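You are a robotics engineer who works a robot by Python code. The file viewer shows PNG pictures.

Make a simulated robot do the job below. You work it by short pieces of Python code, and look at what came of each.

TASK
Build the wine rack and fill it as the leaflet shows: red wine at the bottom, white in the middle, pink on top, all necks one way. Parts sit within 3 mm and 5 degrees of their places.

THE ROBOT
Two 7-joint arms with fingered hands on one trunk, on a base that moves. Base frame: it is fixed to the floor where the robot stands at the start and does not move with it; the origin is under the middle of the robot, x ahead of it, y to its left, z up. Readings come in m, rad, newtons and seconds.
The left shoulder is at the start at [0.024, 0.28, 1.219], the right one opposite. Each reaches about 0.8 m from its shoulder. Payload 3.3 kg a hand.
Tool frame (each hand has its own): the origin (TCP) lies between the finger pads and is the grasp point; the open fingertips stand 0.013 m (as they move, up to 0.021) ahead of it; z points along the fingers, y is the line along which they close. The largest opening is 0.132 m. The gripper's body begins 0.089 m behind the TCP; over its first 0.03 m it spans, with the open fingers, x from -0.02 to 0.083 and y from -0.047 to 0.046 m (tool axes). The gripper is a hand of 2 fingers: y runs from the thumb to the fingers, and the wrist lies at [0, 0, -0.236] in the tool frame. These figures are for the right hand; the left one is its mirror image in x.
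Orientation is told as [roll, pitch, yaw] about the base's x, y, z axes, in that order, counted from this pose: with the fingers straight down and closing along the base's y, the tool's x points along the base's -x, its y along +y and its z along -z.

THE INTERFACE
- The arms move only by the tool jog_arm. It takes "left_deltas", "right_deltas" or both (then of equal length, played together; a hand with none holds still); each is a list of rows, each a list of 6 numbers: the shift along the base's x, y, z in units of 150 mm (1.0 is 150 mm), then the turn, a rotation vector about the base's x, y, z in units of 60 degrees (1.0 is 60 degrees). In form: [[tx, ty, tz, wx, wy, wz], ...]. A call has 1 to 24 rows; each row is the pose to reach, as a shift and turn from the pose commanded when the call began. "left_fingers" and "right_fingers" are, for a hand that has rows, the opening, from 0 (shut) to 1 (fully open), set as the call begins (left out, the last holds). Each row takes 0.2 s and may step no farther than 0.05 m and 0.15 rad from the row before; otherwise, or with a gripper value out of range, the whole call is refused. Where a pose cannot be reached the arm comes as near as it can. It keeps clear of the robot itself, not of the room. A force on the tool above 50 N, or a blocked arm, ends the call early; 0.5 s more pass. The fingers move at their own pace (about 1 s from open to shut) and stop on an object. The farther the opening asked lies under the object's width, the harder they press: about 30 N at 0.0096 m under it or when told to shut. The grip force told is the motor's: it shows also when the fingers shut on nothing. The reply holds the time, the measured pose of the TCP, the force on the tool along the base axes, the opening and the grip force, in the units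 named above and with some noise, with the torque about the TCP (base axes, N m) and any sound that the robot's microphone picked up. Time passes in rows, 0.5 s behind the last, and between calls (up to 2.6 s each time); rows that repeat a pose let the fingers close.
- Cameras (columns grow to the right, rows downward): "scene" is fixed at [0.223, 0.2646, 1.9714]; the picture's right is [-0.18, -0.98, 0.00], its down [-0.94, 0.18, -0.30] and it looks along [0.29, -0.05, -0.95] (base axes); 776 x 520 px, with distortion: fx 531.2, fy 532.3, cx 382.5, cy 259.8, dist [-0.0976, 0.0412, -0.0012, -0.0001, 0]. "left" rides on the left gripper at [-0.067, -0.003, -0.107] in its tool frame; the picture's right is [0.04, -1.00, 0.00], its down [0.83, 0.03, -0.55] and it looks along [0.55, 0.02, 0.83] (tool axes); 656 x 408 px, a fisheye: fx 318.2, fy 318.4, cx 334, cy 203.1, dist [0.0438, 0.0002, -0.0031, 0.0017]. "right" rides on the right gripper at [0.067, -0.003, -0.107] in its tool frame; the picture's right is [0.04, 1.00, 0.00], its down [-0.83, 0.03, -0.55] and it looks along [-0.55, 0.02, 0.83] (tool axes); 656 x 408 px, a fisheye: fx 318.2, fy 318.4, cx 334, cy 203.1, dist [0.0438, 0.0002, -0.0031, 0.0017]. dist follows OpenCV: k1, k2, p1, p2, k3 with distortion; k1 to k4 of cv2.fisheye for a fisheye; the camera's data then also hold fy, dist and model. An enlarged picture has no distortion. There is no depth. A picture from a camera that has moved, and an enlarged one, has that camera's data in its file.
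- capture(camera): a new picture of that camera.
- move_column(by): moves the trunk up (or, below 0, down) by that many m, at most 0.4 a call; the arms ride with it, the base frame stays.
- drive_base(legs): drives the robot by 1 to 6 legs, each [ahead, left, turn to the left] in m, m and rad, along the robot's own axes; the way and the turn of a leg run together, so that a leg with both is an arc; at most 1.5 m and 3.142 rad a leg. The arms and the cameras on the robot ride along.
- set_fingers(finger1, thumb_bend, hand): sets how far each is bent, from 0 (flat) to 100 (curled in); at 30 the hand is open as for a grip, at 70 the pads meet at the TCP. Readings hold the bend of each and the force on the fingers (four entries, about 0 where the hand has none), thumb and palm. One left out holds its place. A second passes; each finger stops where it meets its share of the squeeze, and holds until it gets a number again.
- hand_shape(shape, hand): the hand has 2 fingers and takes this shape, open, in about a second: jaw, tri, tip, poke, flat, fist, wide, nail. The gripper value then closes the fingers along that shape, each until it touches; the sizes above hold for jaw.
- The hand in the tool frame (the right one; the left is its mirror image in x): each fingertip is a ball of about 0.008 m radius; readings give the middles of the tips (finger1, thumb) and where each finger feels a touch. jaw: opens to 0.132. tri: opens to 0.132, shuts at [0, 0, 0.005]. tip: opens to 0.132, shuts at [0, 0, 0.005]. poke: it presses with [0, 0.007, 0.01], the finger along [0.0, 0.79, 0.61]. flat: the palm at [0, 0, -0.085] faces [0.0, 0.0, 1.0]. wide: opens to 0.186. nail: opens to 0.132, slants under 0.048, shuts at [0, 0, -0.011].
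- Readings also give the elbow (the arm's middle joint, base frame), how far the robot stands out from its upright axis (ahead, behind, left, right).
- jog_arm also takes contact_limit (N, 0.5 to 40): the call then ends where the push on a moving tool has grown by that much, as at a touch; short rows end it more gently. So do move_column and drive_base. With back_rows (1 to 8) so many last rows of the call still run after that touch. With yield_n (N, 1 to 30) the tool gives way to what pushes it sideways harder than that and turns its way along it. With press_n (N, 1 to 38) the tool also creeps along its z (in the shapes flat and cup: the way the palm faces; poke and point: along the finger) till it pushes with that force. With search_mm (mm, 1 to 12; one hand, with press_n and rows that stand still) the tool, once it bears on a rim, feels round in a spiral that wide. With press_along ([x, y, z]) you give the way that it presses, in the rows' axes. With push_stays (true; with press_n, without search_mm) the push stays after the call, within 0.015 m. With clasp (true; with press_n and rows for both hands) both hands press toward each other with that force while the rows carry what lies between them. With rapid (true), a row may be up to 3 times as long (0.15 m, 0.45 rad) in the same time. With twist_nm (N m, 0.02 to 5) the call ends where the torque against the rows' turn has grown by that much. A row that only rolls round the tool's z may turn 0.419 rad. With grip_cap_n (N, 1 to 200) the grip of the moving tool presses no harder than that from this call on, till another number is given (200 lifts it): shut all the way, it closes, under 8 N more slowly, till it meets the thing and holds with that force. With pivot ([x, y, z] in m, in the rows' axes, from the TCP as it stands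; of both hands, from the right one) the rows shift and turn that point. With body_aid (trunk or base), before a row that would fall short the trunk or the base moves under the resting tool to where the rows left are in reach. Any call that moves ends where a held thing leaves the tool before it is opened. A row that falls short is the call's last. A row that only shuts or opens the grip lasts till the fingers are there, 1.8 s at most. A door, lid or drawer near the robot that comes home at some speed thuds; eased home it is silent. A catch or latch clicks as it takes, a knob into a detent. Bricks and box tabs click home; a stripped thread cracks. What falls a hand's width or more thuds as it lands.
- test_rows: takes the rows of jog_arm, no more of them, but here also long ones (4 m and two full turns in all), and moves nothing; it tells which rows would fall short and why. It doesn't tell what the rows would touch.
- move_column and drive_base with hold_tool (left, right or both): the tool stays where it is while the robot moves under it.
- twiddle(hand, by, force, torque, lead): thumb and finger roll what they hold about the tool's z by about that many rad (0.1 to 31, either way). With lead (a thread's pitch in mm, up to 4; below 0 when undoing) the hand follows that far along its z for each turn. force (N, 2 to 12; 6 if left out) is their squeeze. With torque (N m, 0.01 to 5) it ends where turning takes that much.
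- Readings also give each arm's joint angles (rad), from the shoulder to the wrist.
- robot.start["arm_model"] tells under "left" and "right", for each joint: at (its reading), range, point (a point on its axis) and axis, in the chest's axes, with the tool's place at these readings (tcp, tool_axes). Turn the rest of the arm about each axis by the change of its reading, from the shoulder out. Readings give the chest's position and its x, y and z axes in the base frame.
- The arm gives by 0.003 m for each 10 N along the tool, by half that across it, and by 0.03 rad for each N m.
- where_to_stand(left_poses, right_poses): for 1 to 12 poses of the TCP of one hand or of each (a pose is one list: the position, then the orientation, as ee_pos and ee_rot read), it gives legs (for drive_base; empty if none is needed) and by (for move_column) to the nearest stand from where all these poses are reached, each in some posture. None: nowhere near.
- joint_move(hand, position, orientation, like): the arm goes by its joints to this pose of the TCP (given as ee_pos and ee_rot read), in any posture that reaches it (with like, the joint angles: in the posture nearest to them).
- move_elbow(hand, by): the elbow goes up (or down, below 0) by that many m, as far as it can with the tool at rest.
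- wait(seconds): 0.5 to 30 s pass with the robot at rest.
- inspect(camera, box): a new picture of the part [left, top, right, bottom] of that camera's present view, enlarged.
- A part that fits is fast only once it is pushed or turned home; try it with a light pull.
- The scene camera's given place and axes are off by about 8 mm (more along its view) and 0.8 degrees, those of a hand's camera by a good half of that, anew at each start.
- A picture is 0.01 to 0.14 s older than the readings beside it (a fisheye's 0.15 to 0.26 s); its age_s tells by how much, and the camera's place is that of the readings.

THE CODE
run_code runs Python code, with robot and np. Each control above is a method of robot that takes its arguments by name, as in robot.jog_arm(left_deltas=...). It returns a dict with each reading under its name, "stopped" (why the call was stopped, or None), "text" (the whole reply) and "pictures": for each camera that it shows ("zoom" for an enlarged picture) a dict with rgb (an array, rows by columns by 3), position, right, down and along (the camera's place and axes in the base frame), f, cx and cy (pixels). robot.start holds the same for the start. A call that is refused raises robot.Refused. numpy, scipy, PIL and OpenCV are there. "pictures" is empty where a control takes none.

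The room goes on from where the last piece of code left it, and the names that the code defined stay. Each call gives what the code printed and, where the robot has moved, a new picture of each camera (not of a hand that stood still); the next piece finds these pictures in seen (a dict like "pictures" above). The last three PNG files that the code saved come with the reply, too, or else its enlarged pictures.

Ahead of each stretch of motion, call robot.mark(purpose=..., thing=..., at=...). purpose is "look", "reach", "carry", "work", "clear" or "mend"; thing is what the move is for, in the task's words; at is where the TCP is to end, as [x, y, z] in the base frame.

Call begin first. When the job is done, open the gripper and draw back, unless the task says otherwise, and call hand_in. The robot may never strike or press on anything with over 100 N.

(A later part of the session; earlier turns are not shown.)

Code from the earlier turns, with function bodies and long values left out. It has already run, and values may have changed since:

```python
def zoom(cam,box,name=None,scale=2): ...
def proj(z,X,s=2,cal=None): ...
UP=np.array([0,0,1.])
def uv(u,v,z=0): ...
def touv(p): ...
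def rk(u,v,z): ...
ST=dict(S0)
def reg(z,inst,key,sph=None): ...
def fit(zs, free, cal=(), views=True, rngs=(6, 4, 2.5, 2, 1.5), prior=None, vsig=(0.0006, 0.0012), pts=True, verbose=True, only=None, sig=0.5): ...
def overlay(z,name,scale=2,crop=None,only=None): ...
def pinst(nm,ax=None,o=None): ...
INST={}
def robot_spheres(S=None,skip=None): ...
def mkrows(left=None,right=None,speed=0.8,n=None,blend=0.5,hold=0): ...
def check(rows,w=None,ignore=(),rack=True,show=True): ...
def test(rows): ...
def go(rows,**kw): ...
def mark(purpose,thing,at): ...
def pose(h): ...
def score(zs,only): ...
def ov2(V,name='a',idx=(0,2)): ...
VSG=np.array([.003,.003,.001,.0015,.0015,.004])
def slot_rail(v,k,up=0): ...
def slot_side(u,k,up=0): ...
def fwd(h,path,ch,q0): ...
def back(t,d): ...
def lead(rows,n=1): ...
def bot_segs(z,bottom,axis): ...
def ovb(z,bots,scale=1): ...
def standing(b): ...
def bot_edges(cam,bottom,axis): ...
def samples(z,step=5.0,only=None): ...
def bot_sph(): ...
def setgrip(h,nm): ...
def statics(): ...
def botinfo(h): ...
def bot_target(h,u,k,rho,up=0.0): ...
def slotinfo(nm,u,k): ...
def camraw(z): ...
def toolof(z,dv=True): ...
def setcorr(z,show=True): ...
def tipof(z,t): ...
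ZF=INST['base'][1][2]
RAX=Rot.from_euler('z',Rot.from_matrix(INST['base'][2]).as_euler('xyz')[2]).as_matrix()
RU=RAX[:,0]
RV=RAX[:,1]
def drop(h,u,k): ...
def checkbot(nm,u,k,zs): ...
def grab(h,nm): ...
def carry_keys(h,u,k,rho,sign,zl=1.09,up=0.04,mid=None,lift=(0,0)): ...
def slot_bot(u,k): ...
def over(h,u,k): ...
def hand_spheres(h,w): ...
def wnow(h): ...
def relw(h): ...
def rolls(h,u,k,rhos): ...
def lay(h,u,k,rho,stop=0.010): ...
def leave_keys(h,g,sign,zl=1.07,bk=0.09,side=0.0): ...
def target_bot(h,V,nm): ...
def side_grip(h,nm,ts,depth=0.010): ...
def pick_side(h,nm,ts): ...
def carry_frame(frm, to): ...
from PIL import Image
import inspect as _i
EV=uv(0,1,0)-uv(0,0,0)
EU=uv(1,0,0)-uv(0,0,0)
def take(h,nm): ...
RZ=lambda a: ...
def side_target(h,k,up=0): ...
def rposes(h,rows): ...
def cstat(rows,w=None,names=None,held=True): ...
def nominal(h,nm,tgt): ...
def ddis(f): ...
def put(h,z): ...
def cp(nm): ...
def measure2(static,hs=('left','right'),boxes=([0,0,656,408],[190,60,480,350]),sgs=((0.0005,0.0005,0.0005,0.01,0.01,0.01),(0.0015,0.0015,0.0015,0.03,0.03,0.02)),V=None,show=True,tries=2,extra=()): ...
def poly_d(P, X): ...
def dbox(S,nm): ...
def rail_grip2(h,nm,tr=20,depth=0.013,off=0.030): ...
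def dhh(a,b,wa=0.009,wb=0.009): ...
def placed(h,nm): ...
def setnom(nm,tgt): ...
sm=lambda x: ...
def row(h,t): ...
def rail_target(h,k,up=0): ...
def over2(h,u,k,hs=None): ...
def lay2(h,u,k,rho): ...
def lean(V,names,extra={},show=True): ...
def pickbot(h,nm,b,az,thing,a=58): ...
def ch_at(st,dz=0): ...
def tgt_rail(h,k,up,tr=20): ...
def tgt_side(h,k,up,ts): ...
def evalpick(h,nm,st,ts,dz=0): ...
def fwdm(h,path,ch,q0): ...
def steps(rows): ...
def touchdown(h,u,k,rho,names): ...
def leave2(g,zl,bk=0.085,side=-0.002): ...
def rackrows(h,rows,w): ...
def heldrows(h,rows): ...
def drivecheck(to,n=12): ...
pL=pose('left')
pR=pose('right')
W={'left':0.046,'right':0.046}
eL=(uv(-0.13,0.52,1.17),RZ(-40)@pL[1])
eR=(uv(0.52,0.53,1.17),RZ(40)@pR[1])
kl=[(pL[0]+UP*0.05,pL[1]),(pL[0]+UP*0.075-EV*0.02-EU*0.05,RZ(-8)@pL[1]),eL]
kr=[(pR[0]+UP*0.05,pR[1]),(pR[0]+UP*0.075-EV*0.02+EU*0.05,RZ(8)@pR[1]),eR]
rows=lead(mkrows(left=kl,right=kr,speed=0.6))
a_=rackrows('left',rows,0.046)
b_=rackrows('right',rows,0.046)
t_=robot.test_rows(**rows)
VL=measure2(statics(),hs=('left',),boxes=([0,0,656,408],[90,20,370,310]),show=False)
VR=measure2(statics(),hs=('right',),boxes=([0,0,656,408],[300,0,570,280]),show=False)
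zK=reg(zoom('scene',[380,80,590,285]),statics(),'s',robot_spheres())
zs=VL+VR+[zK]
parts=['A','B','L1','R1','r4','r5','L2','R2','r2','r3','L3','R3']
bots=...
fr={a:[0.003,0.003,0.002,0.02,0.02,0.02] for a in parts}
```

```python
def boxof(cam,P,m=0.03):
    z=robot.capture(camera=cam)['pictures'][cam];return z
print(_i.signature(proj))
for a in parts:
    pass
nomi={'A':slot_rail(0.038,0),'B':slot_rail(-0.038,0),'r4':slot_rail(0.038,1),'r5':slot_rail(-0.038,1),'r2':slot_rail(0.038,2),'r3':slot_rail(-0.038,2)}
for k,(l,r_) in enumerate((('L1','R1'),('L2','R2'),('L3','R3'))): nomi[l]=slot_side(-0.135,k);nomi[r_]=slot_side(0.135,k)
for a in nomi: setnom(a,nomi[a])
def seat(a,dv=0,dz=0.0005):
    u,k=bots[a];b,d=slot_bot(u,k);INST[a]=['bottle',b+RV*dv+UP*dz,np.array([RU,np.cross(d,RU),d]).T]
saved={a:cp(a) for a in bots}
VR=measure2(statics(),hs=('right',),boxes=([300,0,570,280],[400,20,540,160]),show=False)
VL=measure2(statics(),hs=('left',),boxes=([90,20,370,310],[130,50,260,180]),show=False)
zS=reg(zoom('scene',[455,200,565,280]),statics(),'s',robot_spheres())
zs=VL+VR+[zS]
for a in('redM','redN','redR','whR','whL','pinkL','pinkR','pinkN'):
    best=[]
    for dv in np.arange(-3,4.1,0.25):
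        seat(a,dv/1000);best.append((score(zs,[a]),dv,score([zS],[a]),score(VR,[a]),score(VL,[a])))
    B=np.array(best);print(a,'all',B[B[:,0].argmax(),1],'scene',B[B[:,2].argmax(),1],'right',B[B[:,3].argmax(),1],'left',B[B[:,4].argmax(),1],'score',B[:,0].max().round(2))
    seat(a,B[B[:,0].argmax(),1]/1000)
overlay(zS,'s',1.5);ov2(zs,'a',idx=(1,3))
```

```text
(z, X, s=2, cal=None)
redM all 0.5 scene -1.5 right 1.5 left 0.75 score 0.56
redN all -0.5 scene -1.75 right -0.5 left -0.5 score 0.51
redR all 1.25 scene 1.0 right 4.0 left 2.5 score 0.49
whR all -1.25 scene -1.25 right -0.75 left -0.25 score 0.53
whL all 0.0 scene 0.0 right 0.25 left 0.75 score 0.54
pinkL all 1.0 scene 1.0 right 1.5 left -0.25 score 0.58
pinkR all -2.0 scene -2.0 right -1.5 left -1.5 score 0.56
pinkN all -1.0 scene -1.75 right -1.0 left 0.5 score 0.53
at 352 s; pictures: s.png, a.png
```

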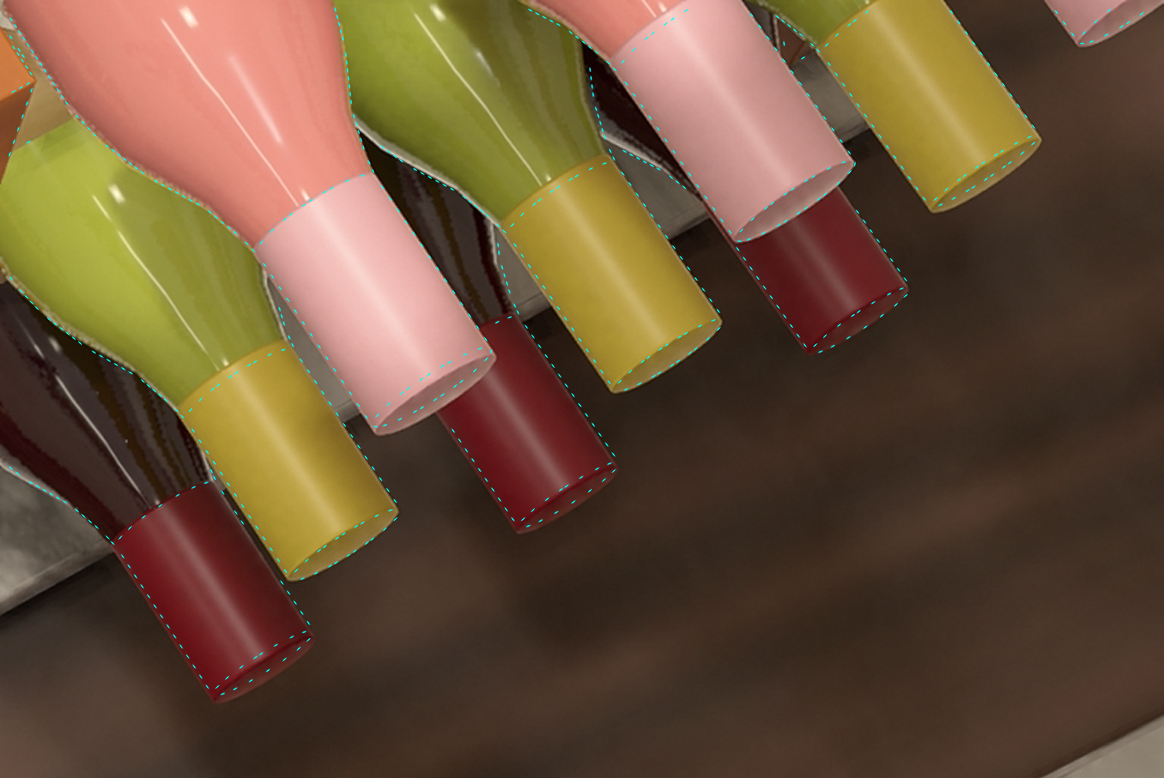

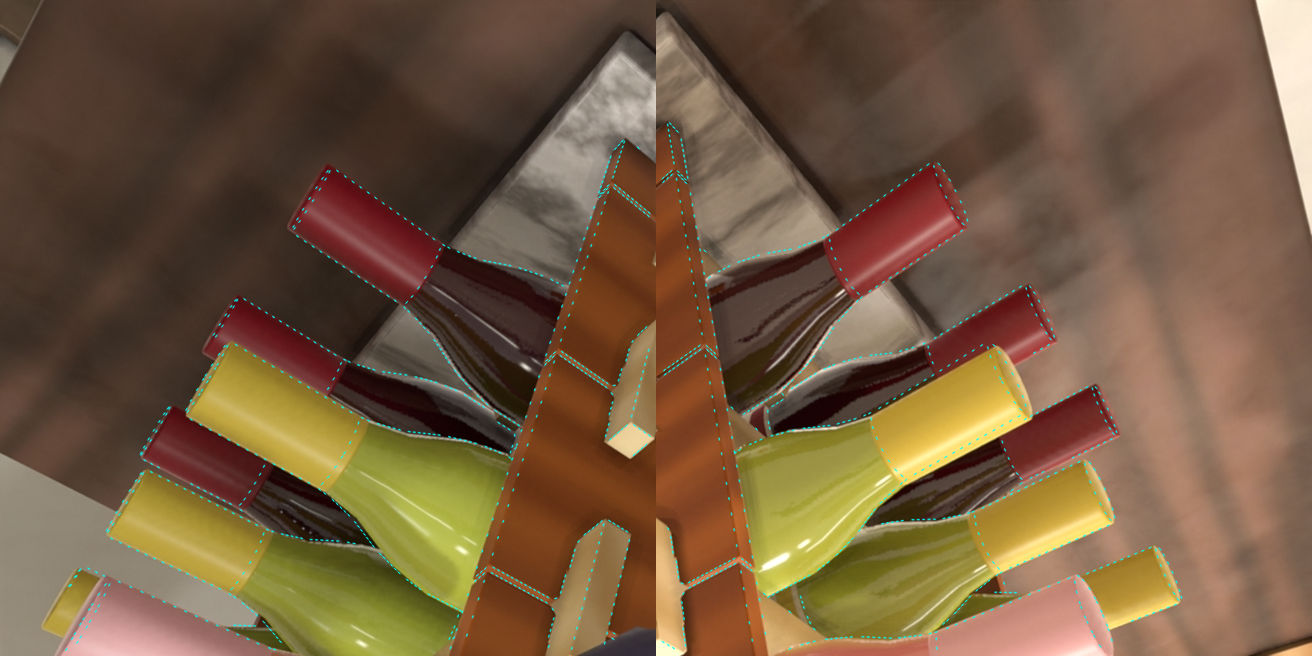

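```python
import cv2
ims=[]
for i in range(6):
    z=robot.inspect(camera='scene',box=[466,88,510,132])['pictures']['zoom'];ims.append(z['rgb'].astype(float))
im=np.mean(ims,0);print(im.shape)
Image.fromarray(im.astype(np.uint8)).resize((im.shape[1]*2,im.shape[0]*2),Image.BICUBIC).save('lf.png')
```

```text
(519, 776, 3)
at 352 s; pictures: lf.png
```

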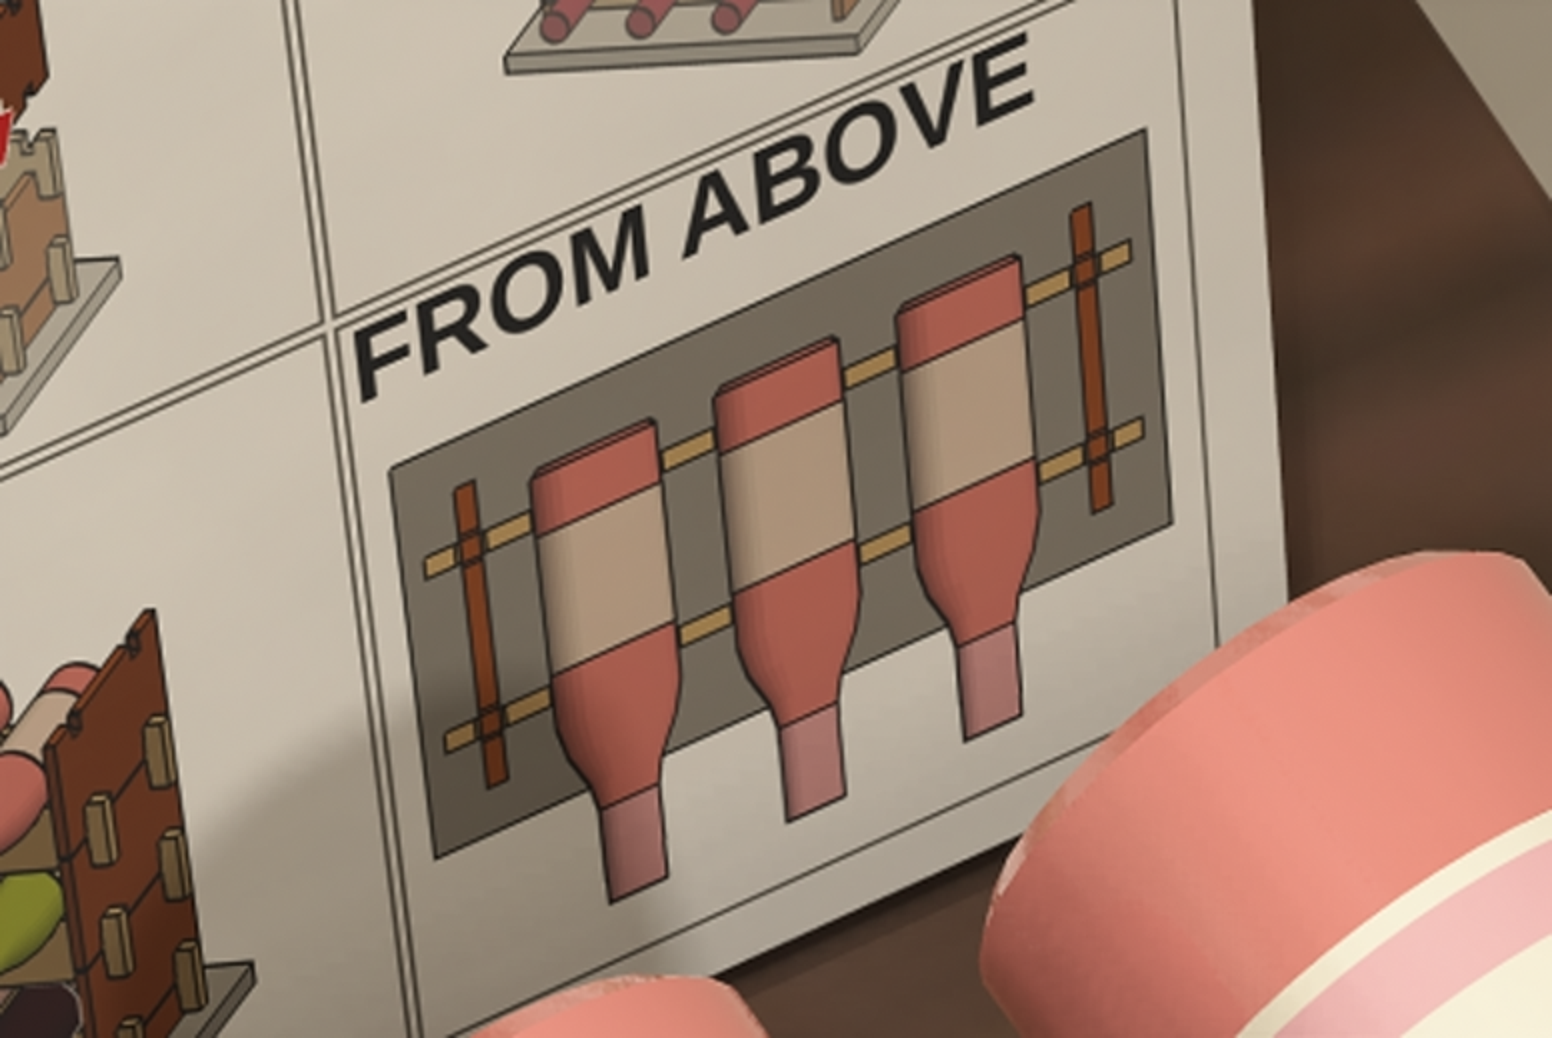

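```python
src=np.float32([[389,469],[1146,128],[1172,523],[436,859]])/2-0.25
Wd,Hd=340,170;S_=5;off=np.array([50,60])
dst=np.float32([[0,0],[Wd,0],[Wd,Hd],[0,Hd]])*S_+off
Hm=cv2.getPerspectiveTransform(src,np.float32(dst))
rect_=cv2.warpPerspective(im.astype(np.float32),Hm,(Wd*S_+100,(Hd+75)*S_+60),flags=cv2.INTER_CUBIC)
g=rect_.mean(2)
from scipy.signal import find_peaks
from scipy.ndimage import gaussian_filter1d
def lines(u0,u1):
    pr=g[:,int(off[0]+(170+u0)*S_):int(off[0]+(170+u1)*S_)].mean(1);d=gaussian_filter1d(pr,2.0,order=2)
    pk,_=find_peaks(d,height=0.35,distance=6);out=[]
    for i in pk:
        x=i+0.5*(d[i-1]-d[i+1])/(d[i-1]-2*d[i]+d[i+1]);out.append(round(float(85-(x-off[1])/S_),1))
    return out
for nm,a,b in(('board L',-137,-133),('rail',-45,-35),('rail',35,45),('board R',133,137),('bot L',-86,-74),('bot M',-6,6),('bot R',74,86)): print(nm,lines(a,b))
Image.fromarray(np.clip(rect_,0,255).astype(np.uint8)).resize((900,int(900*rect_.shape[0]/rect_.shape[1]))).save('lf2.png')
```

```text
board L [85.1, 65.1, 42.8, 33.6, -33.2, -42.4, -64.7, -84.5]
rail [85.0, 42.6, 33.6, -33.5, -42.4, -84.6]
rail [88.5, 85.0, 42.5, 33.6, -33.5, -42.5, -84.7]
board R [84.9, 64.9, 45.3, 42.5, 33.7, -33.5, -42.9, -65.0, -84.9, -88.6]
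bot L [85.0, 58.3, 55.2, 30.3, -30.0, -95.8, -137.8]
bot M [88.6, 85.0, 58.2, 55.1, 30.2, -30.1, -95.9, -137.9]
bot R [84.9, 58.2, 55.1, 30.2, -30.1, -96.1, -138.0]
at 352 s; pictures: lf2.png
```

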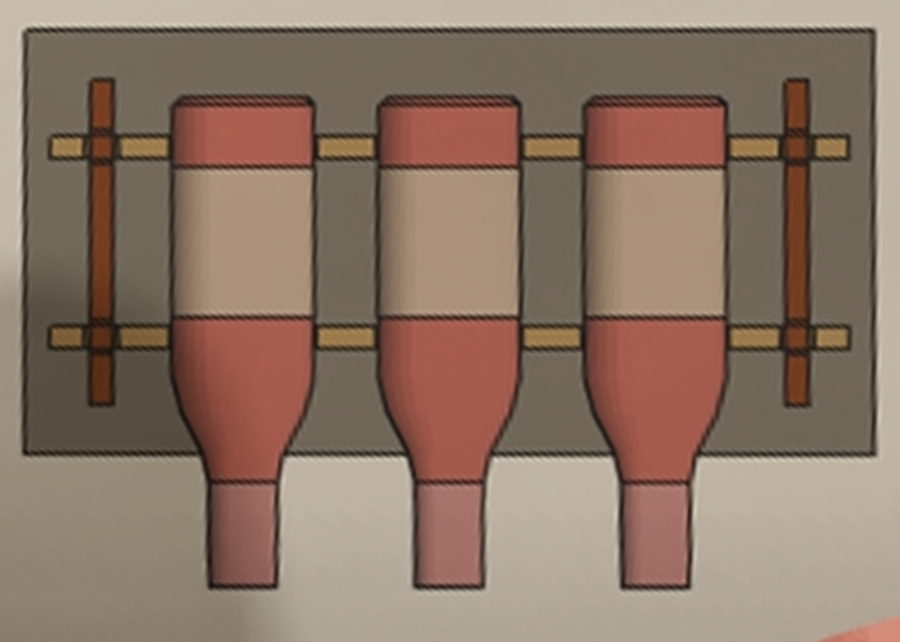

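Request:
hand_in()

```text
Handed in.
```

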